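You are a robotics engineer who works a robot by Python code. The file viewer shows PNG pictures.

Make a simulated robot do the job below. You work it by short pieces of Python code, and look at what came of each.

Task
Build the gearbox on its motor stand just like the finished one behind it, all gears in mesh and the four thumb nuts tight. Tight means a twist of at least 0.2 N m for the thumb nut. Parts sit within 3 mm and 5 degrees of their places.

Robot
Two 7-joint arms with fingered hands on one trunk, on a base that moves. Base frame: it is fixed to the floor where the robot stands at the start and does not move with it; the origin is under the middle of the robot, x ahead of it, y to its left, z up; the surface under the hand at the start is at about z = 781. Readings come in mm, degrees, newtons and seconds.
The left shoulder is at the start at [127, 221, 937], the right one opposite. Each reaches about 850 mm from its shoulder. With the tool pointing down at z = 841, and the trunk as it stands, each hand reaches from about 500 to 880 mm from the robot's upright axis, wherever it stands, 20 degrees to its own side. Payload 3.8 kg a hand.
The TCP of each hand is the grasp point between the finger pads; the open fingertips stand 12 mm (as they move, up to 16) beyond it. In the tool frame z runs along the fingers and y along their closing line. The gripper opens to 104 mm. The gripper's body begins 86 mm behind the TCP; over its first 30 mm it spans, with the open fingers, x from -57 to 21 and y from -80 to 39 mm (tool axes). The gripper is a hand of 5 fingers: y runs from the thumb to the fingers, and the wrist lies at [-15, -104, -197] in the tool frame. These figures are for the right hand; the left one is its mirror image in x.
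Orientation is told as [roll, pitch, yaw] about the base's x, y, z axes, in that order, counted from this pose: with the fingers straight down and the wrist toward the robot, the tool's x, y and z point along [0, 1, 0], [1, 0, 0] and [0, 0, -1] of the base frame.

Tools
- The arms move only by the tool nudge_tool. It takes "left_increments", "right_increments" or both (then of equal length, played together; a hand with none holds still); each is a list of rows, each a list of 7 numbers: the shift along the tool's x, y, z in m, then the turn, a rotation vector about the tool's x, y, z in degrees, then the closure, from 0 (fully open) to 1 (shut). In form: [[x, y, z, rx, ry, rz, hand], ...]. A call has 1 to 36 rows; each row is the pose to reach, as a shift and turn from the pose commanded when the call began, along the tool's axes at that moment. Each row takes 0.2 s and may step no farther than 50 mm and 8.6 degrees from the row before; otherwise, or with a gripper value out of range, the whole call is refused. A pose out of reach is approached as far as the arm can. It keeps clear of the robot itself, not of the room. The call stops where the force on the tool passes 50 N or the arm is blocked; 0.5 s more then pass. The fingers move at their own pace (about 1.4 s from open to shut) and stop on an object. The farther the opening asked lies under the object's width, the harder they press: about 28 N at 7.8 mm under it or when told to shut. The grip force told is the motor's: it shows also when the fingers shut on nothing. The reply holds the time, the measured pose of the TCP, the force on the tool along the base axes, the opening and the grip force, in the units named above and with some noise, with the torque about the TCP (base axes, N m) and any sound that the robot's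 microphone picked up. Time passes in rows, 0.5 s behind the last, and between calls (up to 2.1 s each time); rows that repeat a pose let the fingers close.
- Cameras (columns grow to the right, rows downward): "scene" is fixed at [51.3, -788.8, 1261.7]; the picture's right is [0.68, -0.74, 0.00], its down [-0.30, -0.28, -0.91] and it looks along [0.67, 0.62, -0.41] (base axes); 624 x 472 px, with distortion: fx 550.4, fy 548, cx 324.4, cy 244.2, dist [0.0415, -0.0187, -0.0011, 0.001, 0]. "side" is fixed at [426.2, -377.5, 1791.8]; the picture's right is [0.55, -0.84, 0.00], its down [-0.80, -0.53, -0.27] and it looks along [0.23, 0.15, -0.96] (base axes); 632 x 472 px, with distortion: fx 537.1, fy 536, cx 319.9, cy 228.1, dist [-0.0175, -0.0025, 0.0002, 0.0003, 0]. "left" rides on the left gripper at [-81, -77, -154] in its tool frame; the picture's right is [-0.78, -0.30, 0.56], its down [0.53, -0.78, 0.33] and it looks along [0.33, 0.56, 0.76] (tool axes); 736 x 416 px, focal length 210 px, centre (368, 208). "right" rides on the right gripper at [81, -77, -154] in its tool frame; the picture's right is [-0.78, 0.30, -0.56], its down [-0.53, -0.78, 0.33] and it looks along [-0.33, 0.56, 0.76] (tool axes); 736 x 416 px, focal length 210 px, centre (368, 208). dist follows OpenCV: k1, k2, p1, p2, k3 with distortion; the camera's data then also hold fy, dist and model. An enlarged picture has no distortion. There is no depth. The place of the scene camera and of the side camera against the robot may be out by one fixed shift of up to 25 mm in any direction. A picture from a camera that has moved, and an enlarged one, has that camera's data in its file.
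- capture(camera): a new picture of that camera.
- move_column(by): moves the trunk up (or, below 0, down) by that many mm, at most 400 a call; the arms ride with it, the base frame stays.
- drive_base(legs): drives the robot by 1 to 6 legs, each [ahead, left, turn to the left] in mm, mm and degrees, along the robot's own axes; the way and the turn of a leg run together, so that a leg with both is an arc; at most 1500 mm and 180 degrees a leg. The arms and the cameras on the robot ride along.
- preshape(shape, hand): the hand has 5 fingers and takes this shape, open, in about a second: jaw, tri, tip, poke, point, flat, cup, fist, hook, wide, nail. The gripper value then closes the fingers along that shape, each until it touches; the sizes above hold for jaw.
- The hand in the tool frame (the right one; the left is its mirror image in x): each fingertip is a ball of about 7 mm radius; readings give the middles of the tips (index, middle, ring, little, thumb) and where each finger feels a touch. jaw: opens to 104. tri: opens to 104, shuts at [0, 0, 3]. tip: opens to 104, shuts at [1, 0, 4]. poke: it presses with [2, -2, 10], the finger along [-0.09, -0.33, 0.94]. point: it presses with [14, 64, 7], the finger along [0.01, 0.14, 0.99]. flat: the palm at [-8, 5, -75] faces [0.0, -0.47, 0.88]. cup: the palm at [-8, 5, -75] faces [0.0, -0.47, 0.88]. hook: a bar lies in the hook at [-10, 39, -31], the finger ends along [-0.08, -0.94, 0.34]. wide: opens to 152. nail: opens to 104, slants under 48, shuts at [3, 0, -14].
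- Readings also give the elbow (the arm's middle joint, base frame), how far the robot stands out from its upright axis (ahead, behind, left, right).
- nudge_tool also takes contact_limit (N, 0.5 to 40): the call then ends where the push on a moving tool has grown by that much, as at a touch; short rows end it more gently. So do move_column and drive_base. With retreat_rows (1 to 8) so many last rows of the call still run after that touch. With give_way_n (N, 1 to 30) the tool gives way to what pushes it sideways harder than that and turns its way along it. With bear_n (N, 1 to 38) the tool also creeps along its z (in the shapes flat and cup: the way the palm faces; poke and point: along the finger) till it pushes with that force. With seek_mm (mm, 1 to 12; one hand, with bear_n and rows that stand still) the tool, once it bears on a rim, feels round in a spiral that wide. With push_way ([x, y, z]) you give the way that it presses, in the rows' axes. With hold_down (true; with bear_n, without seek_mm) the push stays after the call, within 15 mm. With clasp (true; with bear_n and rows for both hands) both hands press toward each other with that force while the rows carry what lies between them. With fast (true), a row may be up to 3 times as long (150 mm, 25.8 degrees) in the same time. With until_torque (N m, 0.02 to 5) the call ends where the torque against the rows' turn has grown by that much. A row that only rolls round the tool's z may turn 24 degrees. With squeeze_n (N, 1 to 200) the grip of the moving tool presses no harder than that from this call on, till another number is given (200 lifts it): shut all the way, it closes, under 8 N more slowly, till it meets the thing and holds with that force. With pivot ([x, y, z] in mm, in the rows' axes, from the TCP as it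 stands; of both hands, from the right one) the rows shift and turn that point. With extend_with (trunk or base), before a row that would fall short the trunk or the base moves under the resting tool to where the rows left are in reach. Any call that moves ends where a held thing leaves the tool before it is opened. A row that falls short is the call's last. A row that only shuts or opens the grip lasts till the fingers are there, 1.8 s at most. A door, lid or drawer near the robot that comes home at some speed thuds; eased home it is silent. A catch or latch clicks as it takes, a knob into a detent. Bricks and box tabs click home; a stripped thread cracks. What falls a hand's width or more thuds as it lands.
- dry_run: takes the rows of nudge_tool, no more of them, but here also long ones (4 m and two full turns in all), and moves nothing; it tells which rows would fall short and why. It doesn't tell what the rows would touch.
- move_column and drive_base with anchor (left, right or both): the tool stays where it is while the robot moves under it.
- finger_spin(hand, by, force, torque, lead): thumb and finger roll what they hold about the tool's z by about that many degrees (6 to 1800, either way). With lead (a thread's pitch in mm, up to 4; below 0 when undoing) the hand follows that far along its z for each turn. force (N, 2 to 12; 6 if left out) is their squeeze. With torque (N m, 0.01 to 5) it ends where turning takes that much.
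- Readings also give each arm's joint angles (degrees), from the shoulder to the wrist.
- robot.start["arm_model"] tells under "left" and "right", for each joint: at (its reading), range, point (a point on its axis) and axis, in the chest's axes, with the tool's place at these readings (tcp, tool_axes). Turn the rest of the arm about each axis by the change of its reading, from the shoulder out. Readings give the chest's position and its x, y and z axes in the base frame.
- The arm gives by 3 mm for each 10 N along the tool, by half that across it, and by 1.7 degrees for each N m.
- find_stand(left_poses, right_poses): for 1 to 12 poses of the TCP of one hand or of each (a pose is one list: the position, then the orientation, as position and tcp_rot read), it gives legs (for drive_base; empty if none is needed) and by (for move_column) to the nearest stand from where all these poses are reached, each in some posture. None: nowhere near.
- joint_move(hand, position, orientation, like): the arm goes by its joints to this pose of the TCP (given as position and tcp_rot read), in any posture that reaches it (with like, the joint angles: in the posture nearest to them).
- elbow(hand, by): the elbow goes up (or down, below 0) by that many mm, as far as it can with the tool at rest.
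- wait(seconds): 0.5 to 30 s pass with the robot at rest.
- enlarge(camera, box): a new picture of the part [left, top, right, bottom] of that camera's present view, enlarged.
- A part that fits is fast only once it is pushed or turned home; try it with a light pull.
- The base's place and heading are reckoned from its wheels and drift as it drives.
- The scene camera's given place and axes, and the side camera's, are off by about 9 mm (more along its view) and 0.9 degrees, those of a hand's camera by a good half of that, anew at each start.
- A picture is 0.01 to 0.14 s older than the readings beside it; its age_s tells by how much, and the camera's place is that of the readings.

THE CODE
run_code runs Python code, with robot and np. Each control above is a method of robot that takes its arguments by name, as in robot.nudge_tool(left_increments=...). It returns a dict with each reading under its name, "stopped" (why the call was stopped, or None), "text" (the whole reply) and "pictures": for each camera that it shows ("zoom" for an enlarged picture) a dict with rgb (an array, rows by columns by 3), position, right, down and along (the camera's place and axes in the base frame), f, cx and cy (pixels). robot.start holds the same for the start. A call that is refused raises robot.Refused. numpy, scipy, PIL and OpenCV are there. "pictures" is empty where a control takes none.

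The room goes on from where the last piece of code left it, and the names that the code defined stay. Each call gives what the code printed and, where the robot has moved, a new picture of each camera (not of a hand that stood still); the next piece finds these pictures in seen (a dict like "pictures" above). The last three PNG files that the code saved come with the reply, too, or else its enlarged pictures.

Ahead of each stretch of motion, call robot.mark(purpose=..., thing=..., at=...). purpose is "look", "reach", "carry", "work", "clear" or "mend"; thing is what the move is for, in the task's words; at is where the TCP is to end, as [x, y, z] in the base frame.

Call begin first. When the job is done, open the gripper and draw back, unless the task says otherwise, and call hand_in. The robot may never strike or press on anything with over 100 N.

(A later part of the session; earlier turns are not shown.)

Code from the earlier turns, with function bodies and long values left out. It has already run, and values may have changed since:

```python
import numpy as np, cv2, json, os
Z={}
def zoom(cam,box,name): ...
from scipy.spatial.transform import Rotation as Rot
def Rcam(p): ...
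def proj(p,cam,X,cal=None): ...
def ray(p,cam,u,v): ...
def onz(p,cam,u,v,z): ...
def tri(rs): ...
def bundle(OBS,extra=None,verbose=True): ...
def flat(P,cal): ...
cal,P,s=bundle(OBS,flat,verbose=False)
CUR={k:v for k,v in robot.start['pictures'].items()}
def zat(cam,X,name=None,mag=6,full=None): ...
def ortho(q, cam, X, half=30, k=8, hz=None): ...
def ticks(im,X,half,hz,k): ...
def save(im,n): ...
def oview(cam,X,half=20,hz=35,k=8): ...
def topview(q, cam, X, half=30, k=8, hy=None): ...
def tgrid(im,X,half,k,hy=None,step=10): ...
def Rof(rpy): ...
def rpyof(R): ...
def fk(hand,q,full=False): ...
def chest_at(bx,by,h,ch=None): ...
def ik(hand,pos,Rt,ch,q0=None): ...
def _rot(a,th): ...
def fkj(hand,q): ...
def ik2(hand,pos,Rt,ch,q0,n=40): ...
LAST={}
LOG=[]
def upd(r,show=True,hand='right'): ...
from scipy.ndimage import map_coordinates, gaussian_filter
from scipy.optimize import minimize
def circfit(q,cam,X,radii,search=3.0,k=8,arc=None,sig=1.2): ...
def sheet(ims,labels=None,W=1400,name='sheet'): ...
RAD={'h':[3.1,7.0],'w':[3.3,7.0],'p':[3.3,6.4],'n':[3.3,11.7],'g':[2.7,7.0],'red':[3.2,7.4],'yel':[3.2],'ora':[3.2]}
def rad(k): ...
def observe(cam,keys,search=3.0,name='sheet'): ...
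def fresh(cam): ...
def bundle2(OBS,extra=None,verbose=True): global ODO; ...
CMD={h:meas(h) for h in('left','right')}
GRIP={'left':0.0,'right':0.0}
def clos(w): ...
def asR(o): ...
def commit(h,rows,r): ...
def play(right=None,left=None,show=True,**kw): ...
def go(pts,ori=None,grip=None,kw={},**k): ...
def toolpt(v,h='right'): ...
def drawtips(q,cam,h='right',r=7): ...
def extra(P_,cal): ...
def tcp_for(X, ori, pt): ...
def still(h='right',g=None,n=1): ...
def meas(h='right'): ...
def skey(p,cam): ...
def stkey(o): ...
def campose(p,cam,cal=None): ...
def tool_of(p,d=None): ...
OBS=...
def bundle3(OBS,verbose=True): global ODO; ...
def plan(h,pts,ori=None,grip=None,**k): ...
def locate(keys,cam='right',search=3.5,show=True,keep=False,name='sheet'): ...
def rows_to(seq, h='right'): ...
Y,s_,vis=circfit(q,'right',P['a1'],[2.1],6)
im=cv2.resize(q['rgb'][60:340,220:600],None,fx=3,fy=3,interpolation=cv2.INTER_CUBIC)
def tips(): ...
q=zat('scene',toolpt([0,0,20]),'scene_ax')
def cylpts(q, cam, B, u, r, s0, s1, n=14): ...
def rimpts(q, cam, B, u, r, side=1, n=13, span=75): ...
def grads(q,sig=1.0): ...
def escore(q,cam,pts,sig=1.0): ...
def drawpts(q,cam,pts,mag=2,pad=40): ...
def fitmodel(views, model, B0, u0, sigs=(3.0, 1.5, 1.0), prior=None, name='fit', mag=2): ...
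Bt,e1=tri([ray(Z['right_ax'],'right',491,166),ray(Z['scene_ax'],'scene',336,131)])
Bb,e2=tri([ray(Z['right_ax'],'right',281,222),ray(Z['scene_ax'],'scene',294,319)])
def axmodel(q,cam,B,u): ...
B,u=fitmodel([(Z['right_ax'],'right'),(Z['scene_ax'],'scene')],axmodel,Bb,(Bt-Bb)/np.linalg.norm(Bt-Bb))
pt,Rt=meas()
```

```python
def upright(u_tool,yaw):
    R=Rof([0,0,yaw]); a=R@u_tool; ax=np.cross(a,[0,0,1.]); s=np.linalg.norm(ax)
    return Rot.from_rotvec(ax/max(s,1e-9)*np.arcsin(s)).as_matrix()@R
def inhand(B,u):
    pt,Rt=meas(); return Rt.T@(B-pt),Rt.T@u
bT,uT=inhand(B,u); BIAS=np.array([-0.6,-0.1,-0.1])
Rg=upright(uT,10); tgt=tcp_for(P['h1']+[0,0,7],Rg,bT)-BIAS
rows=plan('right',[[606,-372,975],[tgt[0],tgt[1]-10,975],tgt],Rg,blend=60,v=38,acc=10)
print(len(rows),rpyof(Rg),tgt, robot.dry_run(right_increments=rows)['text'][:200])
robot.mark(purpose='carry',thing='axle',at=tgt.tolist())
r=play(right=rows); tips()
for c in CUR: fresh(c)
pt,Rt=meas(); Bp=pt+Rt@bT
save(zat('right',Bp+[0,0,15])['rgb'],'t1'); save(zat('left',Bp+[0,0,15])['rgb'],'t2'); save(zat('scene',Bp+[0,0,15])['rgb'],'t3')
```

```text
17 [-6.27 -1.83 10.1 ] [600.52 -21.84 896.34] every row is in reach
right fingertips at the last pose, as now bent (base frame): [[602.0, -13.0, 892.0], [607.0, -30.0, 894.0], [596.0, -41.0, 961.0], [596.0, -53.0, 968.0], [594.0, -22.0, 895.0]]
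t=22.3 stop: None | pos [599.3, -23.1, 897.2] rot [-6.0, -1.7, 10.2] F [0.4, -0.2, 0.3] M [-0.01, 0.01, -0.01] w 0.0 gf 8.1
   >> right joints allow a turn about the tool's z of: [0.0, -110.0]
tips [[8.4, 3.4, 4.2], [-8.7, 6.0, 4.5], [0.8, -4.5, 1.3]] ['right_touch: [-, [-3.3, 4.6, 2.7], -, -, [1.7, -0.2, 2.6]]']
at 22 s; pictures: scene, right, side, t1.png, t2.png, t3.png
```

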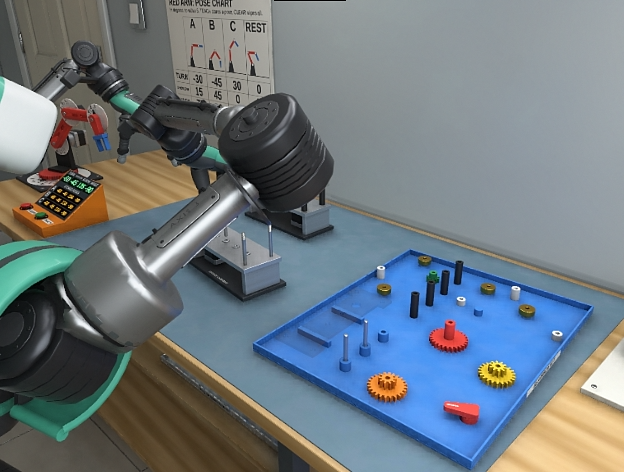

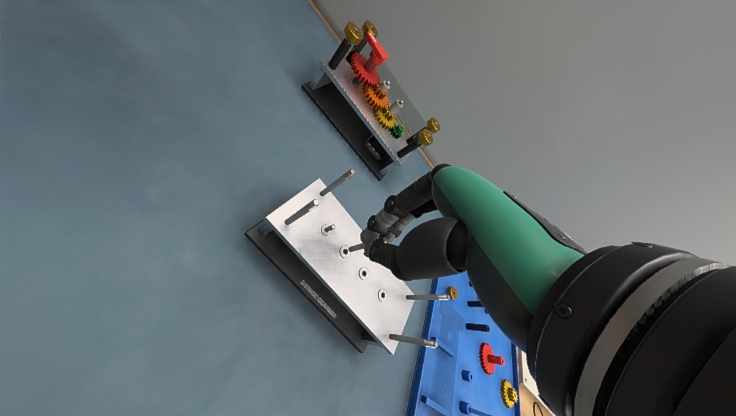

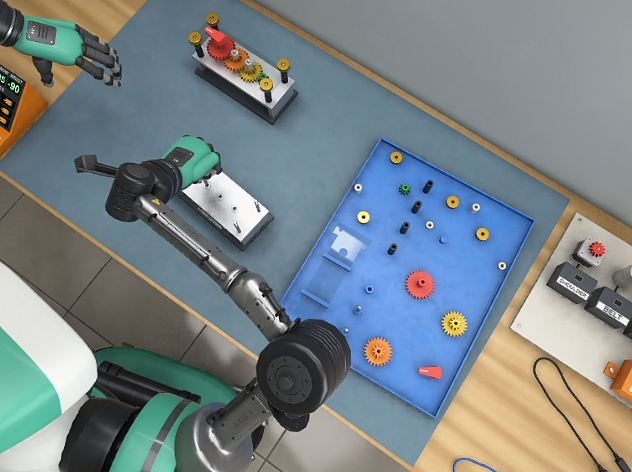

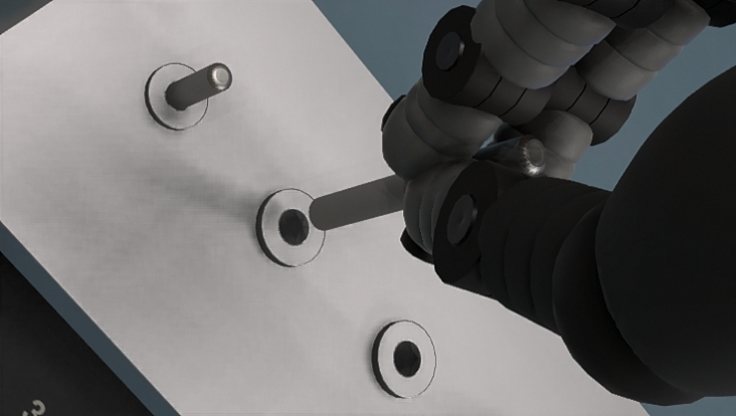

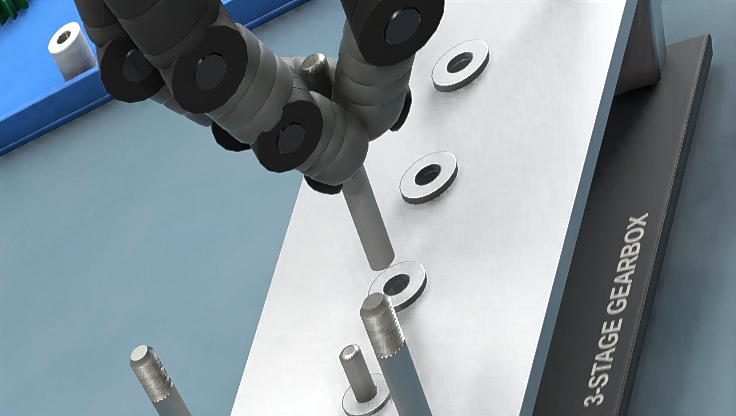

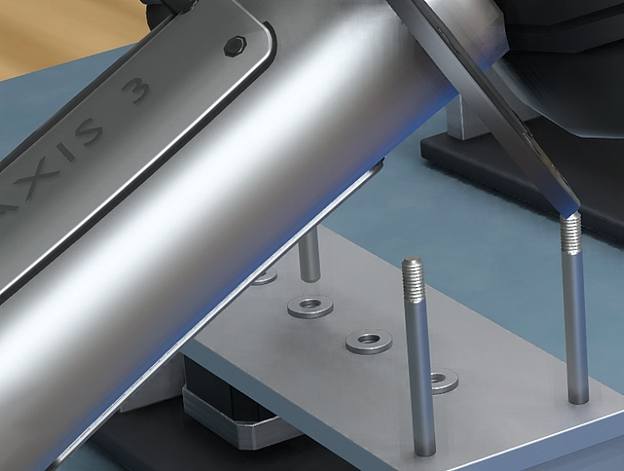

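```python
RAD['h']=[3.15,7.0]; RAD['mt']=[1.6]; RAD['t']=[2.2]; RAD['m_nR1']=RAD['m_nR2']=RAD['m_nL1']=RAD['m_nL2']=[3.3,11.7]
o=locate(['h1','h2','h3','mt','tA','tB','tC','tD','red','ora','m_nR1','m_nR2'],keep=True,name='s1')
o=locate(['h2','h3','mt','tA','tB','n1','w1','m_nR1','m_nR2'],cam='left',keep=True,name='s2')
```

```text
corr [-0.76  1.01 -1.7  -0.05 -0.07 -0.02] res {'mt': [1.2, -1.8], 'tB': [-1.8, -0.5], 'ora': [0.5, -23.4], 'm_nR1': [1.4, 1.4]} rms 4.85
true [600.13 -22.6  895.76] [-6.03 -1.96 10.13] minus cmd [-0.38 -0.76 -0.58] reading minus true [-0.83 -0.5   1.44]
corr [ 0.14 -0.4  -0.46  0.05 -0.13 -0.07] res {'tA': [2.2, -0.8], 'tB': [-23.6, 16.2], 'm_nR1': [0.6, -1.8]} rms 6.79
at 22 s; pictures: s1.png, s2.png
```

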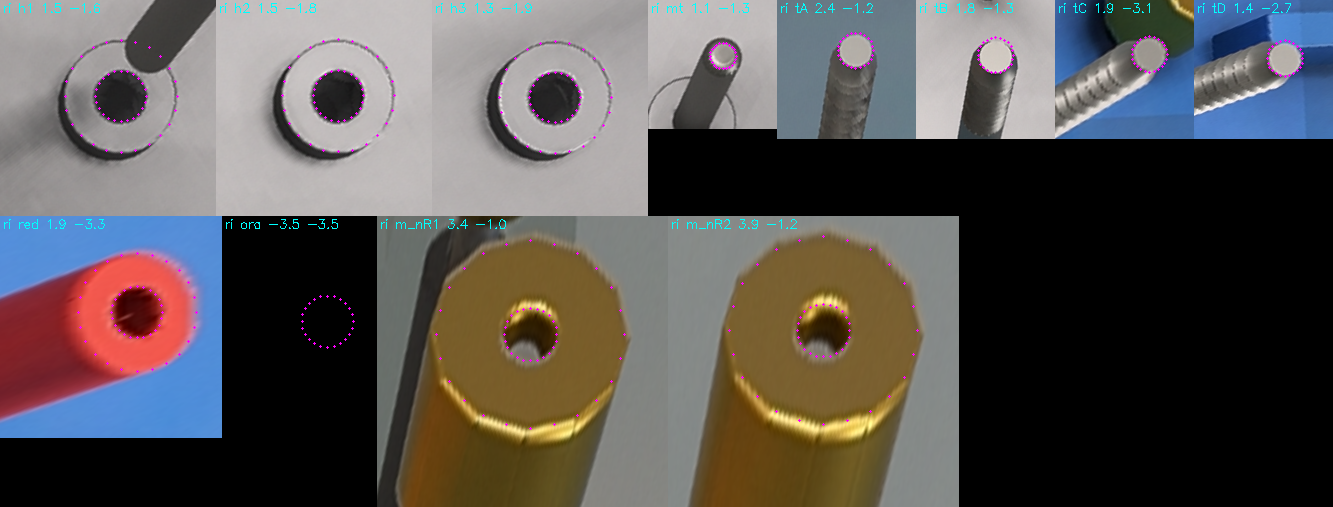

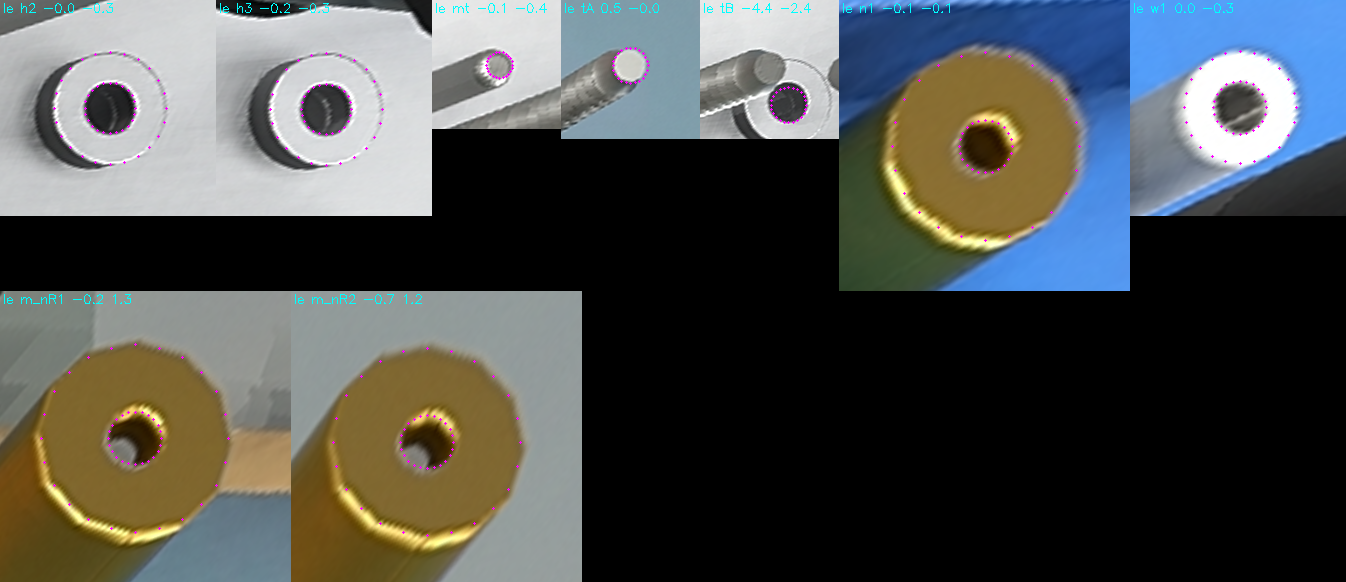

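```python
OBS=[o for i,o in enumerate(OBS) if not(i>=len(OBS)-21 and ((o[1]=='right' and o[2]=='ora') or (o[1]=='left' and o[2]=='tB')))]
RAD['t']=[2.0]
bundle3(OBS)
for k in ['h1','h2','h3','mt','tA','tB','tC','tD','cA']: print(k,P[k])
pt,Rt=meas(); print('true',pt,rpyof(Rt),'minus cmd',pt-CMD['right'][0])
Bp=pt+Rt@bT
V=[(zat(c,Bp+[0,0,15]),c) for c in('right','left','scene')]
def axmodel(q,cam,B,u):
    L={'right':20,'left':22,'scene':7}[cam]
    p=cylpts(q,cam,B,u,3,1.5,L,14 if cam!='scene' else 5)+rimpts(q,cam,B+u*.6,u,2.8,1,9)
    return p
B,u=fitmodel(V,axmodel,Bp,Rt@uT)
print('bottom',B,'u',u*100,'minus hole',B-P['h1'],'in tool',*inhand(B,u))
```

```text
scene [-6.75  5.49 10.01 -0.17 -0.29  0.02] sd [1.34 1.03 1.43 0.06 0.08 0.06]
side [-1.86  3.97  9.97 -0.33  0.67 -0.12] sd [1.82 1.97 1.36 0.11 0.1  0.07]
left [ 1.43  0.87  0.06 -0.47  0.42  0.32] sd [0.63 0.65 0.86 0.08 0.07 0.08]
right [-6.62  2.14 -4.96  0.2  -0.31  0.17] sd [0.37 0.39 0.65 0.08 0.07 0.08]
left [ 508.2  256.3 1092.6] n 6 rms 0.15 d [ 0.32 -0.15  0.09  0.    0.   -0.02] []
left [ 508.4  256.2 1092.7] n 8 rms 0.24 d [ 0.08 -0.13 -0.1   0.02 -0.05  0.01] []
left [ 520.   -71.7 1264.8] n 24 rms 0.49 d [-0.18  0.   -0.13 -0.01  0.01  0.04] []
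left [ 547.8  -34.7 1264.6] n 18 rms 0.53 d [-0.27 -0.26  0.11 -0.05  0.03 -0.03] []
right [ 289.  -260.4 1218.6] n 27 rms 0.46 d [ 0.17  0.01  0.25  0.03 -0.07 -0.05] []
right [ 369.8 -273.8 1218.4] n 15 rms 0.29 d [-0.23 -0.1   0.49 -0.02  0.01  0.09] []
right [ 503.    56.9 1039.7] n 11 rms 0.22 d [-0.29  0.65 -0.74 -0.    0.04 -0.01] []
right [ 513.1 -326.7  987.4] n 11 rms 1.70 d [-0.39 -0.21 -0.37  0.09  0.01 -0.01] [('T2', [-0.9, 7.6])]
right [ 515.8 -330.4 1016.4] n 11 rms 0.47 d [ 0.9   0.23  0.39 -0.04 -0.01  0.  ] []
scene [  51.3 -788.8 1261.7] n 62 rms 0.55 d [ 0.  0.  0.  0. -0. -0.] [('T2', [2.8, 1.3])]
side [ 426.2 -377.5 1791.8] n 69 rms 0.47 d [-0.  0. -0. -0.  0.  0.] []
h1 [602.32 -23.42 844.8 ]
h2 [597.97 -57.16 844.79]
h3 [593.44 -92.94 844.81]
mt [606.36   8.32 858.59]
tA [636.12  36.85 901.9 ]
tB [584.69  43.45 901.91]
tC [ 614.47 -131.79  901.96]
tD [ 563.03 -125.32  901.86]
cA [650.41  49.41 842.48]
true [600.34 -22.84 896.46] [-5.97 -1.86 10.13] minus cmd [-0.18 -1.    0.13]
bottom [603.26 -23.07 852.47] u [  0.37  -0.44 100.  ] minus hole [0.94 0.35 7.68] in tool [ 3.85  1.41 43.9 ] [-0.11  0.04 -0.99]
at 22 s; pictures: fit.png
```

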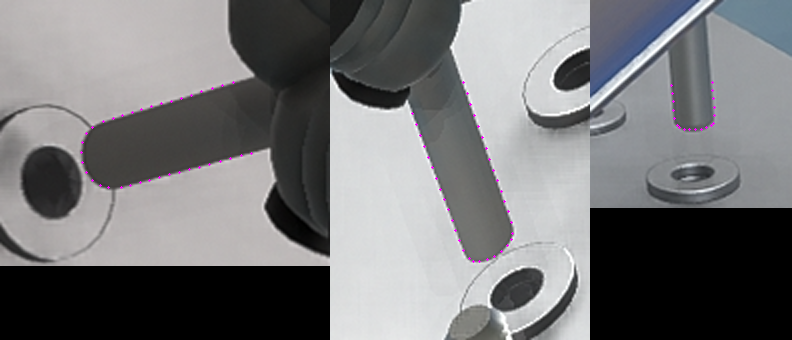

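```python
def rel(d,n=2,grip=None,ori=None,**kw):
    p0=CMD['right'][0]; g=GRIP['right'] if grip is None else grip
    return play(right=rows_to([(p0+np.array(d,float)*(i+1)/n,ori,g) for i in range(n)]),**kw)
bT,uT=inhand(B,u)
d=P['h1']+[0,0,1.8]-B
r=rel(d,2); tips()
def seeaxle(hole,lm_r,lm_l):
    global bT,uT
    locate(lm_r,show=False,search=3); locate(lm_l,cam='left',show=False,search=2); fresh('scene')
    pt,Rt=meas(); Bp=pt+Rt@bT; V=[(zat(c,Bp+[0,0,12]),c) for c in('right','left','scene')]
    B,u=fitmodel(V,axmodel,Bp,Rt@uT); bT,uT=inhand(B,u)
    print('bottom',B,'u',u*100,'minus hole',B-P[hole],'in tool',bT,uT); return B,u
B,u=seeaxle('h1',['h2','h3','mt','tA','tB','tC','tD','m_nR1','m_nR2'],['h2','h3','mt','tA','n1','w1','m_nR1','m_nR2'])
```

```text
t=23.0 stop: None | pos [597.8, -22.4, 891.6] rot [-6.0, -1.7, 10.2] F [-0.2, -0.2, 0.1] M [-0.02, -0.03, 0.03] w 0.0 gf 8.0
   >> right joints allow a turn about the tool's z of: [0.0, -110.0]
tips [[8.4, 3.4, 4.2], [-8.7, 6.0, 4.5], [0.8, -4.5, 1.3]] ['right_touch: [-, [-3.8, 3.3, 2.9], -, -, [1.9, 0.8, 2.5]]']
corr [-0.24  0.64  0.41  0.02  0.05 -0.07] res {} rms 0.31
true [599.13 -22.84 892.04] [-5.91 -1.87 10.16] minus cmd [-0.45 -0.64  1.58] reading minus true [-1.33  0.44 -0.44]
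corr [ 0.03 -0.28  0.01  0.03 -0.03  0.01] res {} rms 0.29
bottom [602.02 -23.   847.76] u [  0.73  -0.67 100.  ] minus hole [-0.3   0.41  2.96] in tool [ 3.89  1.37 44.18] [-0.11  0.04 -0.99]
at 23 s; pictures: scene, right, side, fit.png
```

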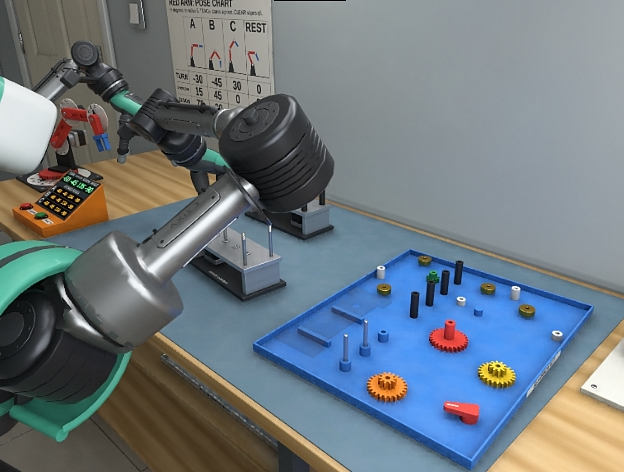

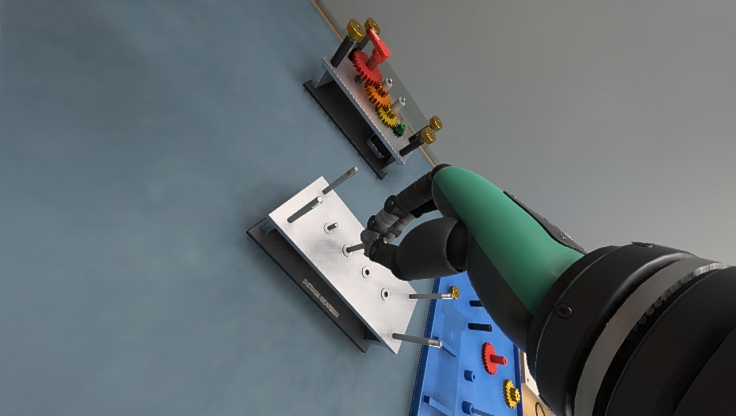

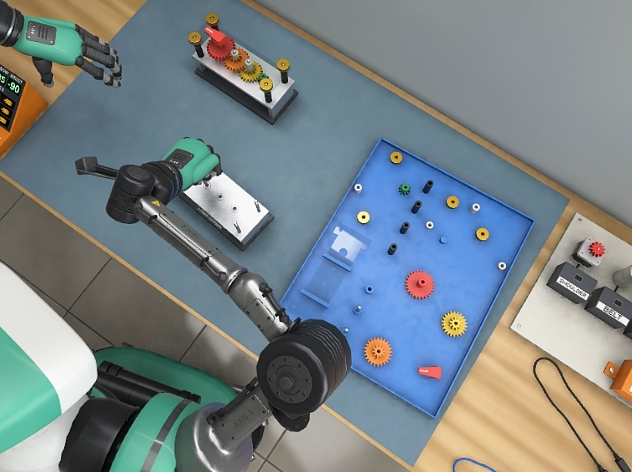

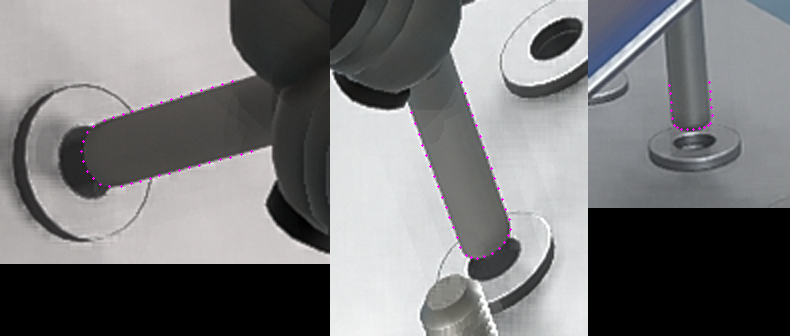

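```python
def down(dxy,depth,step=1.5,limit=3,**kw):
    p0=CMD['right'][0]; n=int(np.ceil(depth/step))
    return play(right=rows_to([(p0+[dxy[0],dxy[1],-depth*(i+1)/n],None,GRIP['right']) for i in range(n)]),contact_limit=limit,**kw)
r=down([0.25,-0.35],12.5); tips()
def look3(X,mag=6):
    for c in('right','left','scene'): fresh(c)
    ims=[]
    for c in('right','left','scene'):
        q=zat(c,X,mag=mag); u_,v_=proj(q,c,np.array(X,float)); H,W=q['rgb'].shape[:2]
        x0=int(np.clip(u_-230,0,W-460)); y0=int(np.clip(v_-205,0,H-410)); ims.append(q['rgb'][y0:y0+410,x0:x0+460])
    save(np.hstack(ims),'look')
look3(P['h1']+[0,0,15])
```

```text
t=25.3 stop: None | pos [598.4, -21.7, 879.7] rot [-6.0, -1.8, 10.2] F [0.7, 0.5, 1.3] M [0.02, 0.02, 0.0] w 0.0 gf 8.3
   >> right joints allow a turn about the tool's z of: [0.0, -110.0]
tips [[8.4, 3.4, 4.2], [-8.7, 6.0, 4.5], [0.8, -4.5, 1.3]] ['right_touch: [-, [-4.1, 4.3, 2.8], -, -, [2.2, 0.1, 2.5]]']
at 25 s; pictures: scene, right, side, look.png
```

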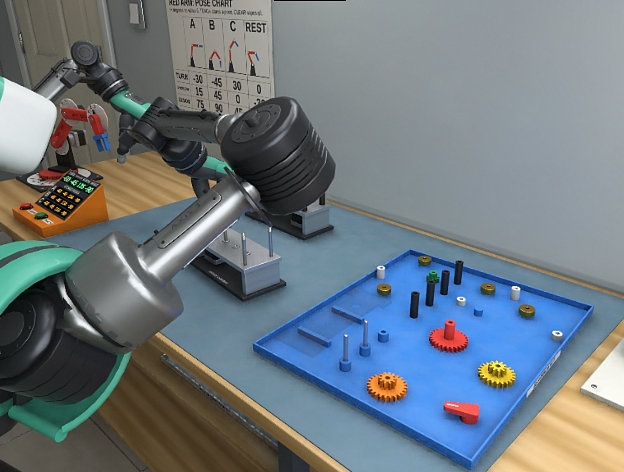

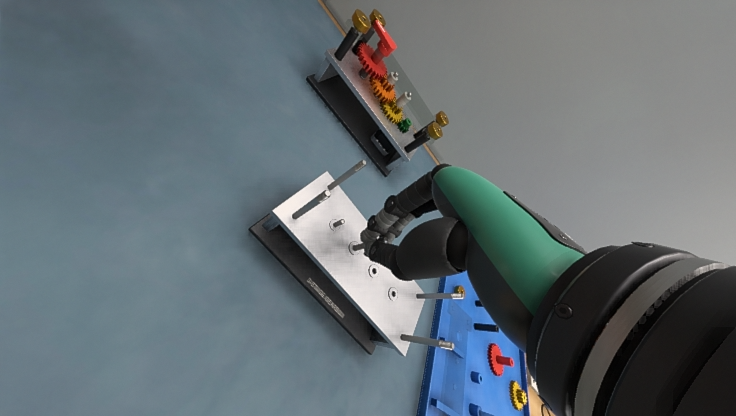

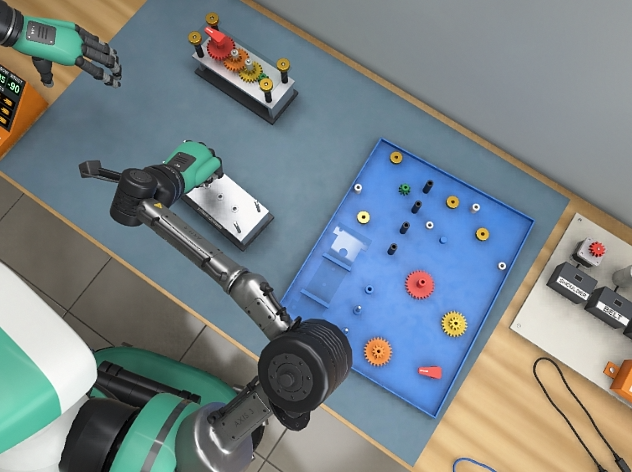

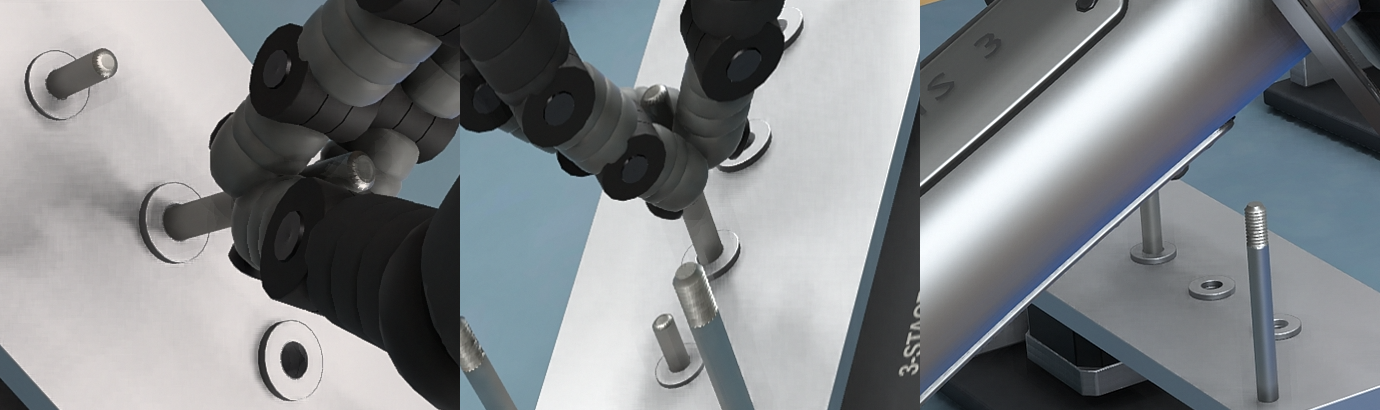

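```python
LR=['h2','h3','mt','tA','tB','tC','tD','m_nR1','m_nR2']; LL=['mt','tA','n1','w1','m_nR1','m_nR2']
locate(LR,show=False,search=3); locate(LL,cam='left',show=False,search=2)
def topof(X,r,cams=('right','left'),search=3,name='top',zs=None):
    rs=[];ims=[]
    for c in cams:
        q=zat(c,X); Y,s_,vis=circfit(q,c,X,r,search); rs.append(ray(q,c,*proj(q,c,Y))); ims.append(vis)
    sheet([cv2.resize(i,None,fx=2,fy=2) for i in ims],name=name); return tri(rs)
print(topof(np.array([*P['h1'][:2],889.5]),[1.9],search=2.5)); print(P['m_a1'],P['m_a2'],P['m_cR1'],P['m_g'],P['m_nR1'],P['m_pw1'])
```

```text
corr [ 0.02  0.12  0.22  0.09  0.01 -0.06] res {} rms 0.41
true [599.18 -23.28 879.77] [-5.96 -1.9  10.15] minus cmd [-0.65 -0.74  1.81] reading minus true [-0.78  1.58 -0.07]
corr [ 0.04 -0.08  0.07  0.03 -0.03  0.01] res {} rms 0.28
(array([602.84, -25.22, 889.58]), [0.38, 0.38])
[838.82  44.27 890.09] [840.53  78.24 889.91] [797.09 -33.35 842.82] [838.17  12.89 861.27] [810.27 -18.17 903.27] [843.62 141.38 905.78]
at 25 s; pictures: top.png
```

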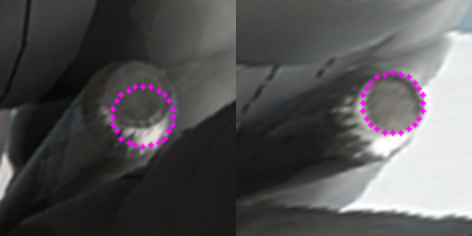

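```python
def release_to(pts,ori,open_w,grip=None,up=22,**k):
    # open in place, then rise and travel on one path
    g=clos(open_w); GRIP['right']=g
    p0=CMD['right'][0]; rows=[[0,0,0,0,0,0,g]]+plan('right',pts,ori,grip,**k)
    return rows
PAX=np.array([-3.5,0.8,3.5])
tgt=tcp_for([*P['a2'][:2],828.0],20,PAX)-BIAS
p0=CMD['right'][0]
robot.mark(purpose='clear',thing='axle',at=(p0+[0,0,55]).tolist())
r=play(right=still(g=clos(24)))
robot.mark(purpose='reach',thing='axle',at=tgt.tolist())
rows=plan('right',[[p0[0],p0[1],950],[tgt[0],-250,945],[tgt[0],tgt[1],900],tgt],20,blend=45,v=44,acc=11,ospan=(0.1,0.8)); print(len(rows))
r=play(right=rows); tips()
locate(['n1','n2','w1','g','yel','ora','a2','a3'],show=False)
pt,Rt=meas(); print('axle in tool',Rt.T@(P['a2']-pt))
locate(['h2','h3']+LL,cam='left',show=False,search=2)
look3(P['h1']+[0,0,25])
```

```text
t=26.6 stop: None | pos [600.1, -23.7, 879.1] rot [-6.0, -1.7, 10.2] F [0.6, -0.2, -0.7] M [0.03, -0.03, 0.0] w 23.5 gf 0.0
   >> right joints allow a turn about the tool's z of: [0.0, -110.0]
15
t=30.0 stop: None | pos [563.9, -375.9, 831.7] rot [0.0, 0.1, 19.9] F [0.2, 0.5, 0.8] M [-0.03, 0.0, 0.0] w 23.3 gf 0.0
   >> right joints allow a turn about the tool's z of: [70.0, -180.0]
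tips [[9.4, 18.4, 4.2], [-8.6, 19.6, 4.1], [-0.1, -19.0, 2.3]] []
corr [ 0.58 -0.42  1.03  0.05 -0.13 -0.06] res {'w1': [7.4, 11.2], 'a2': [-2.8, 0.1], 'a3': [1.4, -0.4]} rms 3.48
true [ 563.91 -376.45  831.77] [-0.1   0.15 19.75] minus cmd [-1.56 -0.8   0.17] reading minus true [-0.01  0.55 -0.07]
axle in tool [-3.18  1.93 -8.68]
corr [ 0.19 -0.46  0.03  0.03 -0.02  0.02] res {} rms 0.30
at 30 s; pictures: scene, right, side, look.png
```

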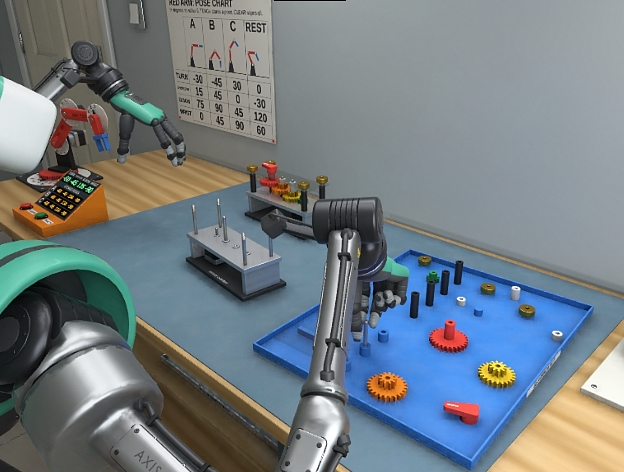

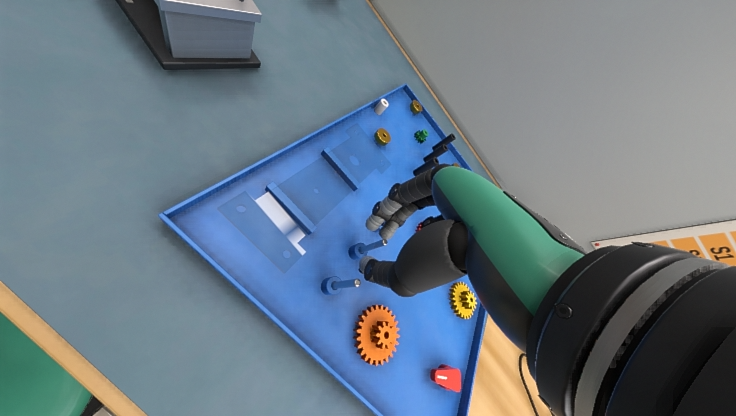

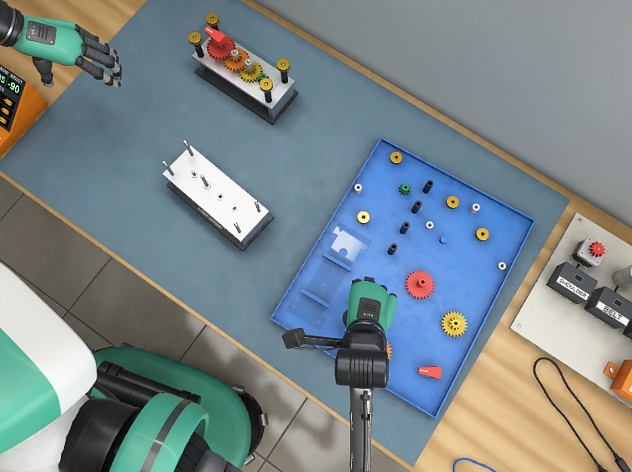

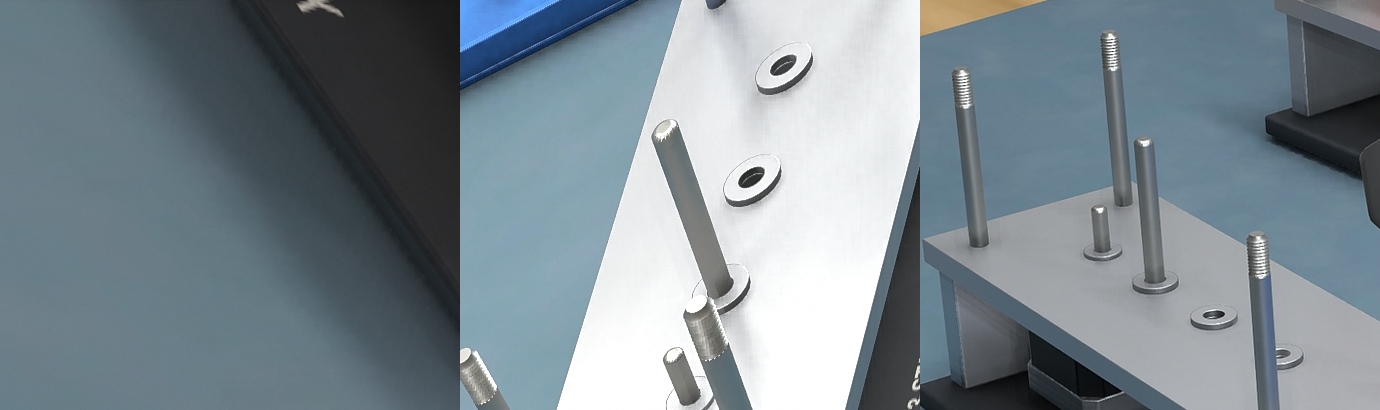

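```python
fresh('side'); X,e=topof(np.array([*P['h1'][:2],889.8]),[1.9],cams=('left','scene','side'),search=2.5); print(X,e); P['x1']=X
r=play(right=still(g=clos(2.0)),squeeze_n=8); tips()
touch=[l for l in LOG[-1].split('\n') if 'right_touch' in l]
if touch and touch[0].count('[')>=3:
    robot.mark(purpose='carry',thing='axle',at=(CMD['right'][0]+[0,0,30]).tolist())
    r=go([CMD['right'][0]+[0,0,30]],v=12,acc=6); tips()
o=locate(['n1','n2','w1','g','yel','ora','a3'],show=False,search=5); fresh('scene')
q=zat('right',toolpt([0,0,20]),'right_ax'); save(q['rgb'],'t1')
q=zat('scene',toolpt([0,0,20]),'scene_ax'); save(q['rgb'],'t2')
```

```text
[602.39 -23.71 890.73] [0.36, 0.41, 0.27]
t=31.6 stop: None | pos [564.1, -376.6, 832.8] rot [0.0, 0.1, 19.9] F [0.6, 0.0, 0.5] M [0.0, -0.05, 0.01] w 0.8 gf 7.7
   >> right joints allow a turn about the tool's z of: [70.0, -180.0]
tips [[8.9, 2.3, 3.2], [-8.3, 5.5, 3.2], [1.2, -8.1, 1.9]] ['right_mean force: [0.06, 0.05, 0.19]', 'right_touch: [-, [-4.6, 2.9, 6.1], -, -, [1.7, -1.4, 1.7]]']
t=33.4 stop: None | pos [564.0, -376.3, 862.9] rot [0.0, 0.1, 19.9] F [0.0, 0.2, -0.4] M [-0.01, 0.05, 0.03] w 0.0 gf 8.4
   >> right joints allow a turn about the tool's z of: [70.0, -180.0]
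tips [[8.4, 1.6, 3.8], [-9.0, 5.1, 4.0], [1.2, -8.1, 1.9]] ['right_touch: [-, [-4.9, 2.4, 2.9], -, -, [1.2, -1.7, 2.6]]']
corr [-0.77 -0.74  0.98 -0.    0.11 -0.03] res {} rms 0.36
true [ 564.3  -376.39  862.25] [-0.06  0.16 19.74] minus cmd [-1.17 -0.74  0.65] reading minus true [-0.3   0.09  0.65]
at 33 s; pictures: scene, right, side, top.png, t1.png, t2.png
```

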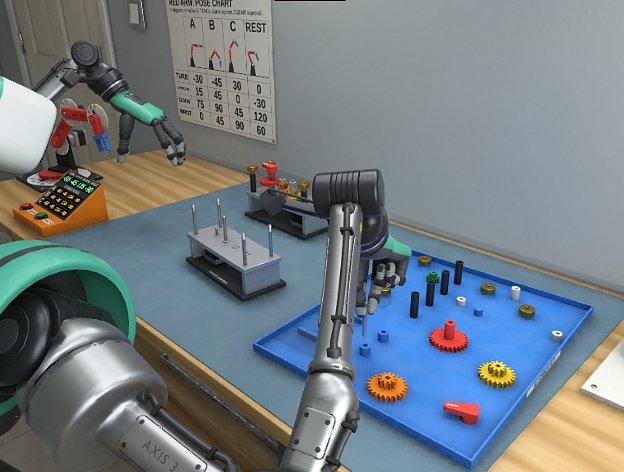

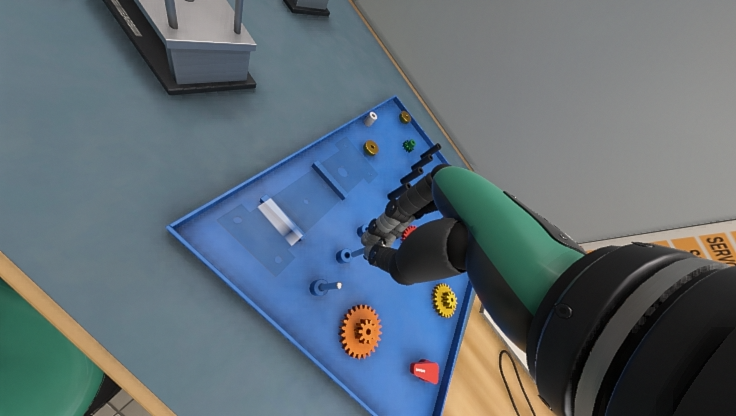

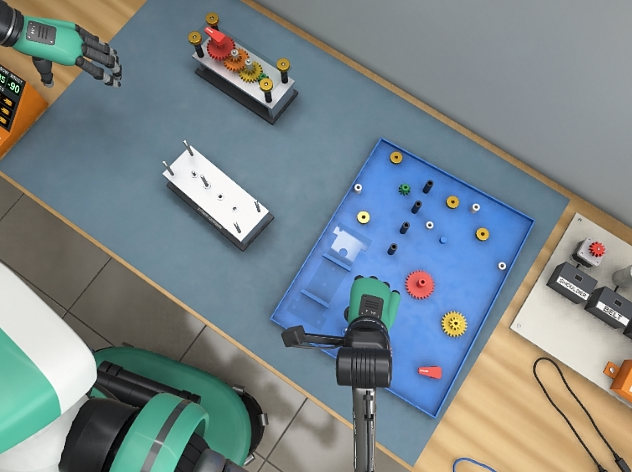

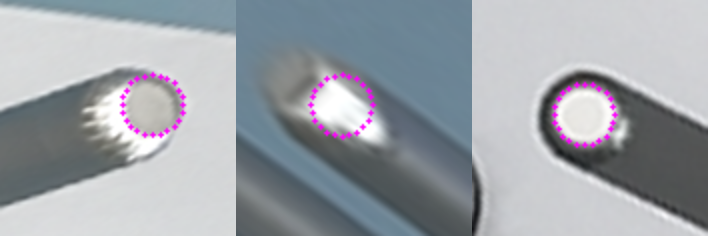

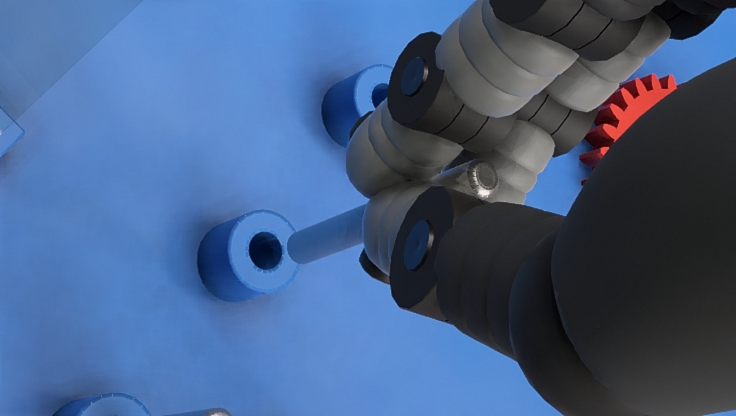

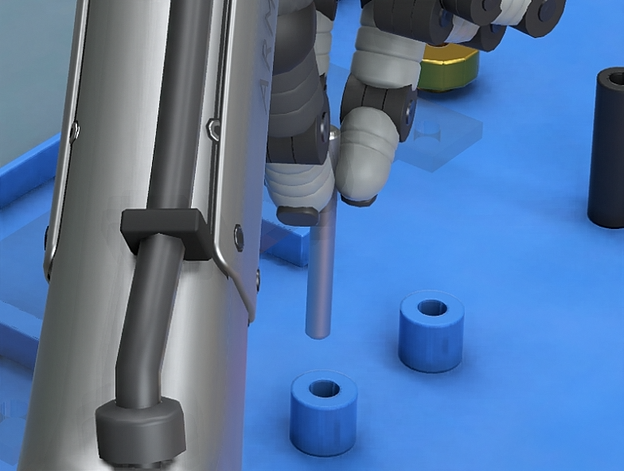

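```python
Bt,e1=tri([ray(Z['right_ax'],'right',484,177),ray(Z['scene_ax'],'scene',331,133)])
Bb,e2=tri([ray(Z['right_ax'],'right',299,247),ray(Z['scene_ax'],'scene',318,333)])
print(Bt,e1,Bb,e2,np.linalg.norm(Bt-Bb))
def axmodel0(q,cam,B,u):
    p=cylpts(q,cam,B,u,3,1.5,18 if cam=='right' else 26)+rimpts(q,cam,B+u*.6,u,2.8,1,9)
    if cam=='right': p+=rimpts(q,cam,B+u*53.4,u,3,-1,9)
    return p
B,u=fitmodel([(Z['right_ax'],'right'),(Z['scene_ax'],'scene')],axmodel0,Bb,(Bt-Bb)/np.linalg.norm(Bt-Bb),name='fit0')
bT,uT=inhand(B,u); print(bT,uT,np.degrees(np.arccos(u[2])))
BIAS=np.array([-0.5,-0.8,1.0])
Rg=upright(uT,10); tgt=tcp_for(P['h2']+[0,0,4],Rg,bT)-BIAS
p0=CMD['right'][0]
rows=plan('right',[[p0[0]+3,p0[1]+5,975],[tgt[0],tgt[1]-6,975],tgt],Rg,blend=55,v=38,acc=10)
print(len(rows),rpyof(Rg),tgt)
robot.mark(purpose='carry',thing='axle',at=tgt.tolist())
r=play(right=rows); tips()
B,u=seeaxle('h2',['h3','mt','tA','tB','tC','tD','m_nR1','m_nR2'],['h3']+LL)
```

```text
[ 566.2  -378.8   870.32] [0.11, 0.11] [ 563.69 -378.91  817.18] [0.06, 0.06] 53.196919268443885
[-2.1  -1.56 45.31] [ 0.    0.03 -1.  ] 2.0683331378254555
17 [ 0.02 -1.91 10.  ] [598.15 -54.3  893.14]
t=37.4 stop: None | pos [597.1, -54.6, 893.3] rot [0.2, -1.5, 10.1] F [0.3, -0.3, 0.8] M [0.01, -0.03, -0.03] w 0.0 gf 8.3
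   >> right joints allow a turn about the tool's z of: [30.0, -130.0]
tips [[7.8, 0.2, 3.3], [-8.4, 4.3, 3.7], [-0.6, -7.2, 2.2]] ['right_touch: [-, [-5.1, 3.3, 4.6], -, -, [-0.3, -2.7, 2.5]]']
corr [-0.97  0.14  0.59 -0.04 -0.01 -0.1 ] res {'tC': [9.6, -7.4]} rms 3.06
true [597.96 -54.04 893.46] [ 0.06 -1.49 10.07] minus cmd [-0.19  0.26  0.33] reading minus true [-0.86 -0.56 -0.16]
corr [ 0.01 -0.53  0.17  0.02 -0.03  0.02] res {} rms 0.27
bottom [596.58 -54.25 848.43] u [ 4.41 -3.26 99.85] minus hole [-1.39  2.91  3.64] in tool [-0.02 -2.57 44.98] [-0.04  0.06 -1.  ]
at 37 s; pictures: scene, right, side, fit0.png, fit.png
```

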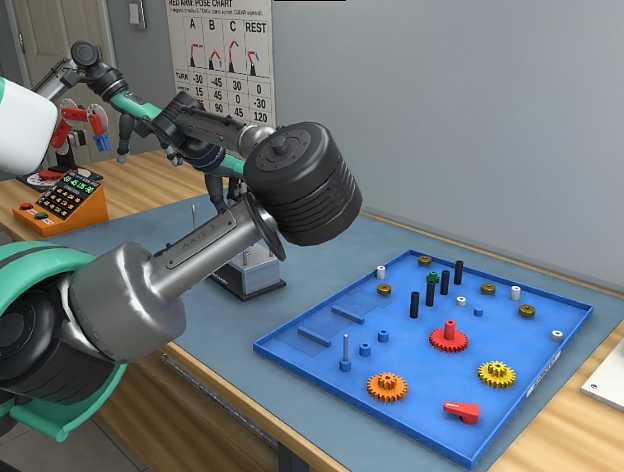

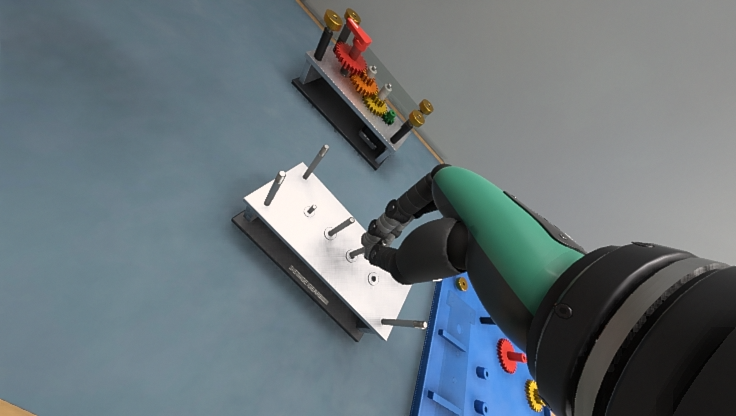

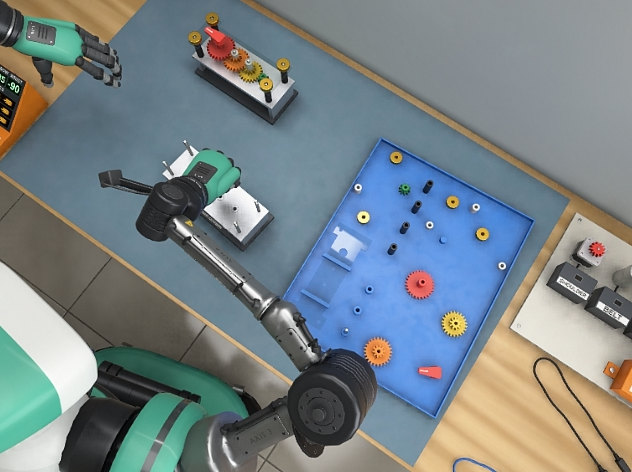

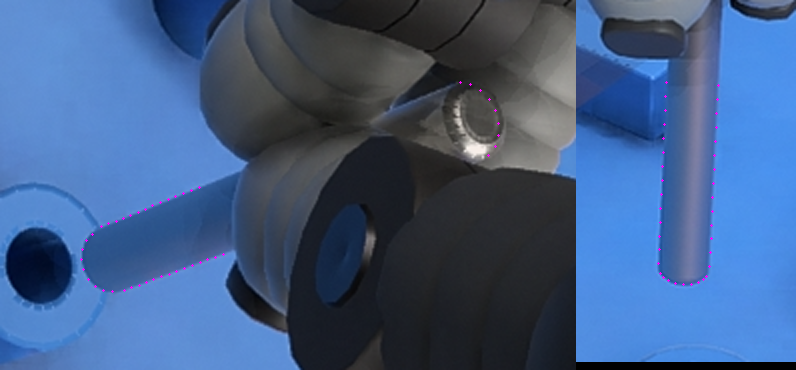

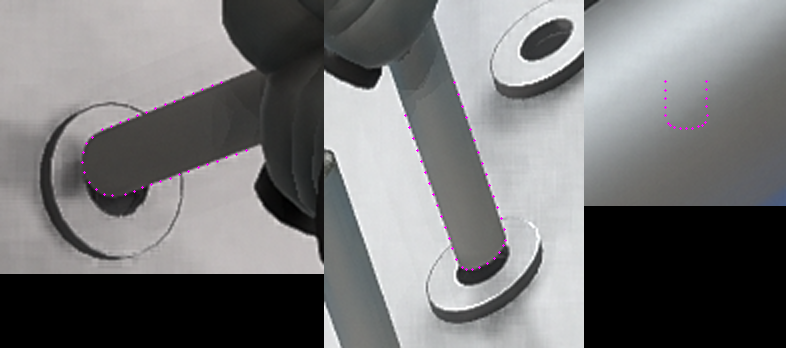

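```python
def align(B,u,goal,n=3,tilt=True,**kw):
    # move so that the held part's point B comes to goal and its axis u stands upright
    pt,Rt=meas(); ax=np.cross(u,[0,0,1.]); s=np.linalg.norm(ax); rv=ax/max(s,1e-9)*np.arcsin(s)*(1 if tilt else 0)
    p0,Rc=CMD['right']; seq=[]
    for i in range(n):
        t=(i+1)/n; dR=Rot.from_rotvec(rv*t).as_matrix(); b=B+(np.array(goal)-B)*t
        seq.append((p0+(b-dR@(B-pt))-pt,dR@Rc,GRIP['right']))
    return play(right=rows_to(seq),**kw)
r=align(B,u,P['h2']+[0,0,2.0]); tips()
def seeaxle(hole,lm_r,lm_l,cams=('right','left')):
    global bT,uT
    locate(lm_r,show=False,search=3); locate(lm_l,cam='left',show=False,search=2); fresh('scene')
    pt,Rt=meas(); Bp=pt+Rt@bT; V=[(zat(c,Bp+[0,0,12]),c) for c in cams]
    B,u=fitmodel(V,axmodel,Bp,Rt@uT); bT,uT=inhand(B,u)
    print('bottom',B,'u',u*100,'minus hole',B-P[hole],'in tool',bT,uT); return B,u
B,u=seeaxle('h2',['h3','mt','tA','tB','tD','m_nR1','m_nR2'],['h3']+LL)
```

```text
t=38.3 stop: None | pos [597.2, -55.2, 891.7] rot [-2.4, -4.0, 10.3] F [0.2, -0.3, -1.1] M [0.02, -0.02, -0.05] w 0.0 gf 7.4
   >> right joints allow a turn about the tool's z of: [30.0, -130.0]
tips [[7.8, 0.2, 3.3], [-8.4, 4.3, 3.7], [-0.6, -7.2, 2.2]] ['right_touch: [-, [-4.3, 3.4, 4.0], -, -, [-0.6, -2.8, 2.4]]']
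corr [-0.08  0.87  1.06  0.13  0.04 -0.1 ] res {} rms 0.30
true [597.05 -55.72 892.29] [-2.29 -3.95 10.23] minus cmd [-0.49  0.02  0.81] reading minus true [ 0.15  0.52 -0.59]
corr [ 0.16 -0.58  0.06  0.03 -0.02  0.03] res {} rms 0.28
bottom [597.66 -56.3  847.25] u [ 0.3  -1.24 99.99] minus hole [-0.31  0.86  2.46] in tool [ 1.12 -2.61 44.96] [-0.05  0.07 -1.  ]
at 38 s; pictures: scene, side, fit.png
```

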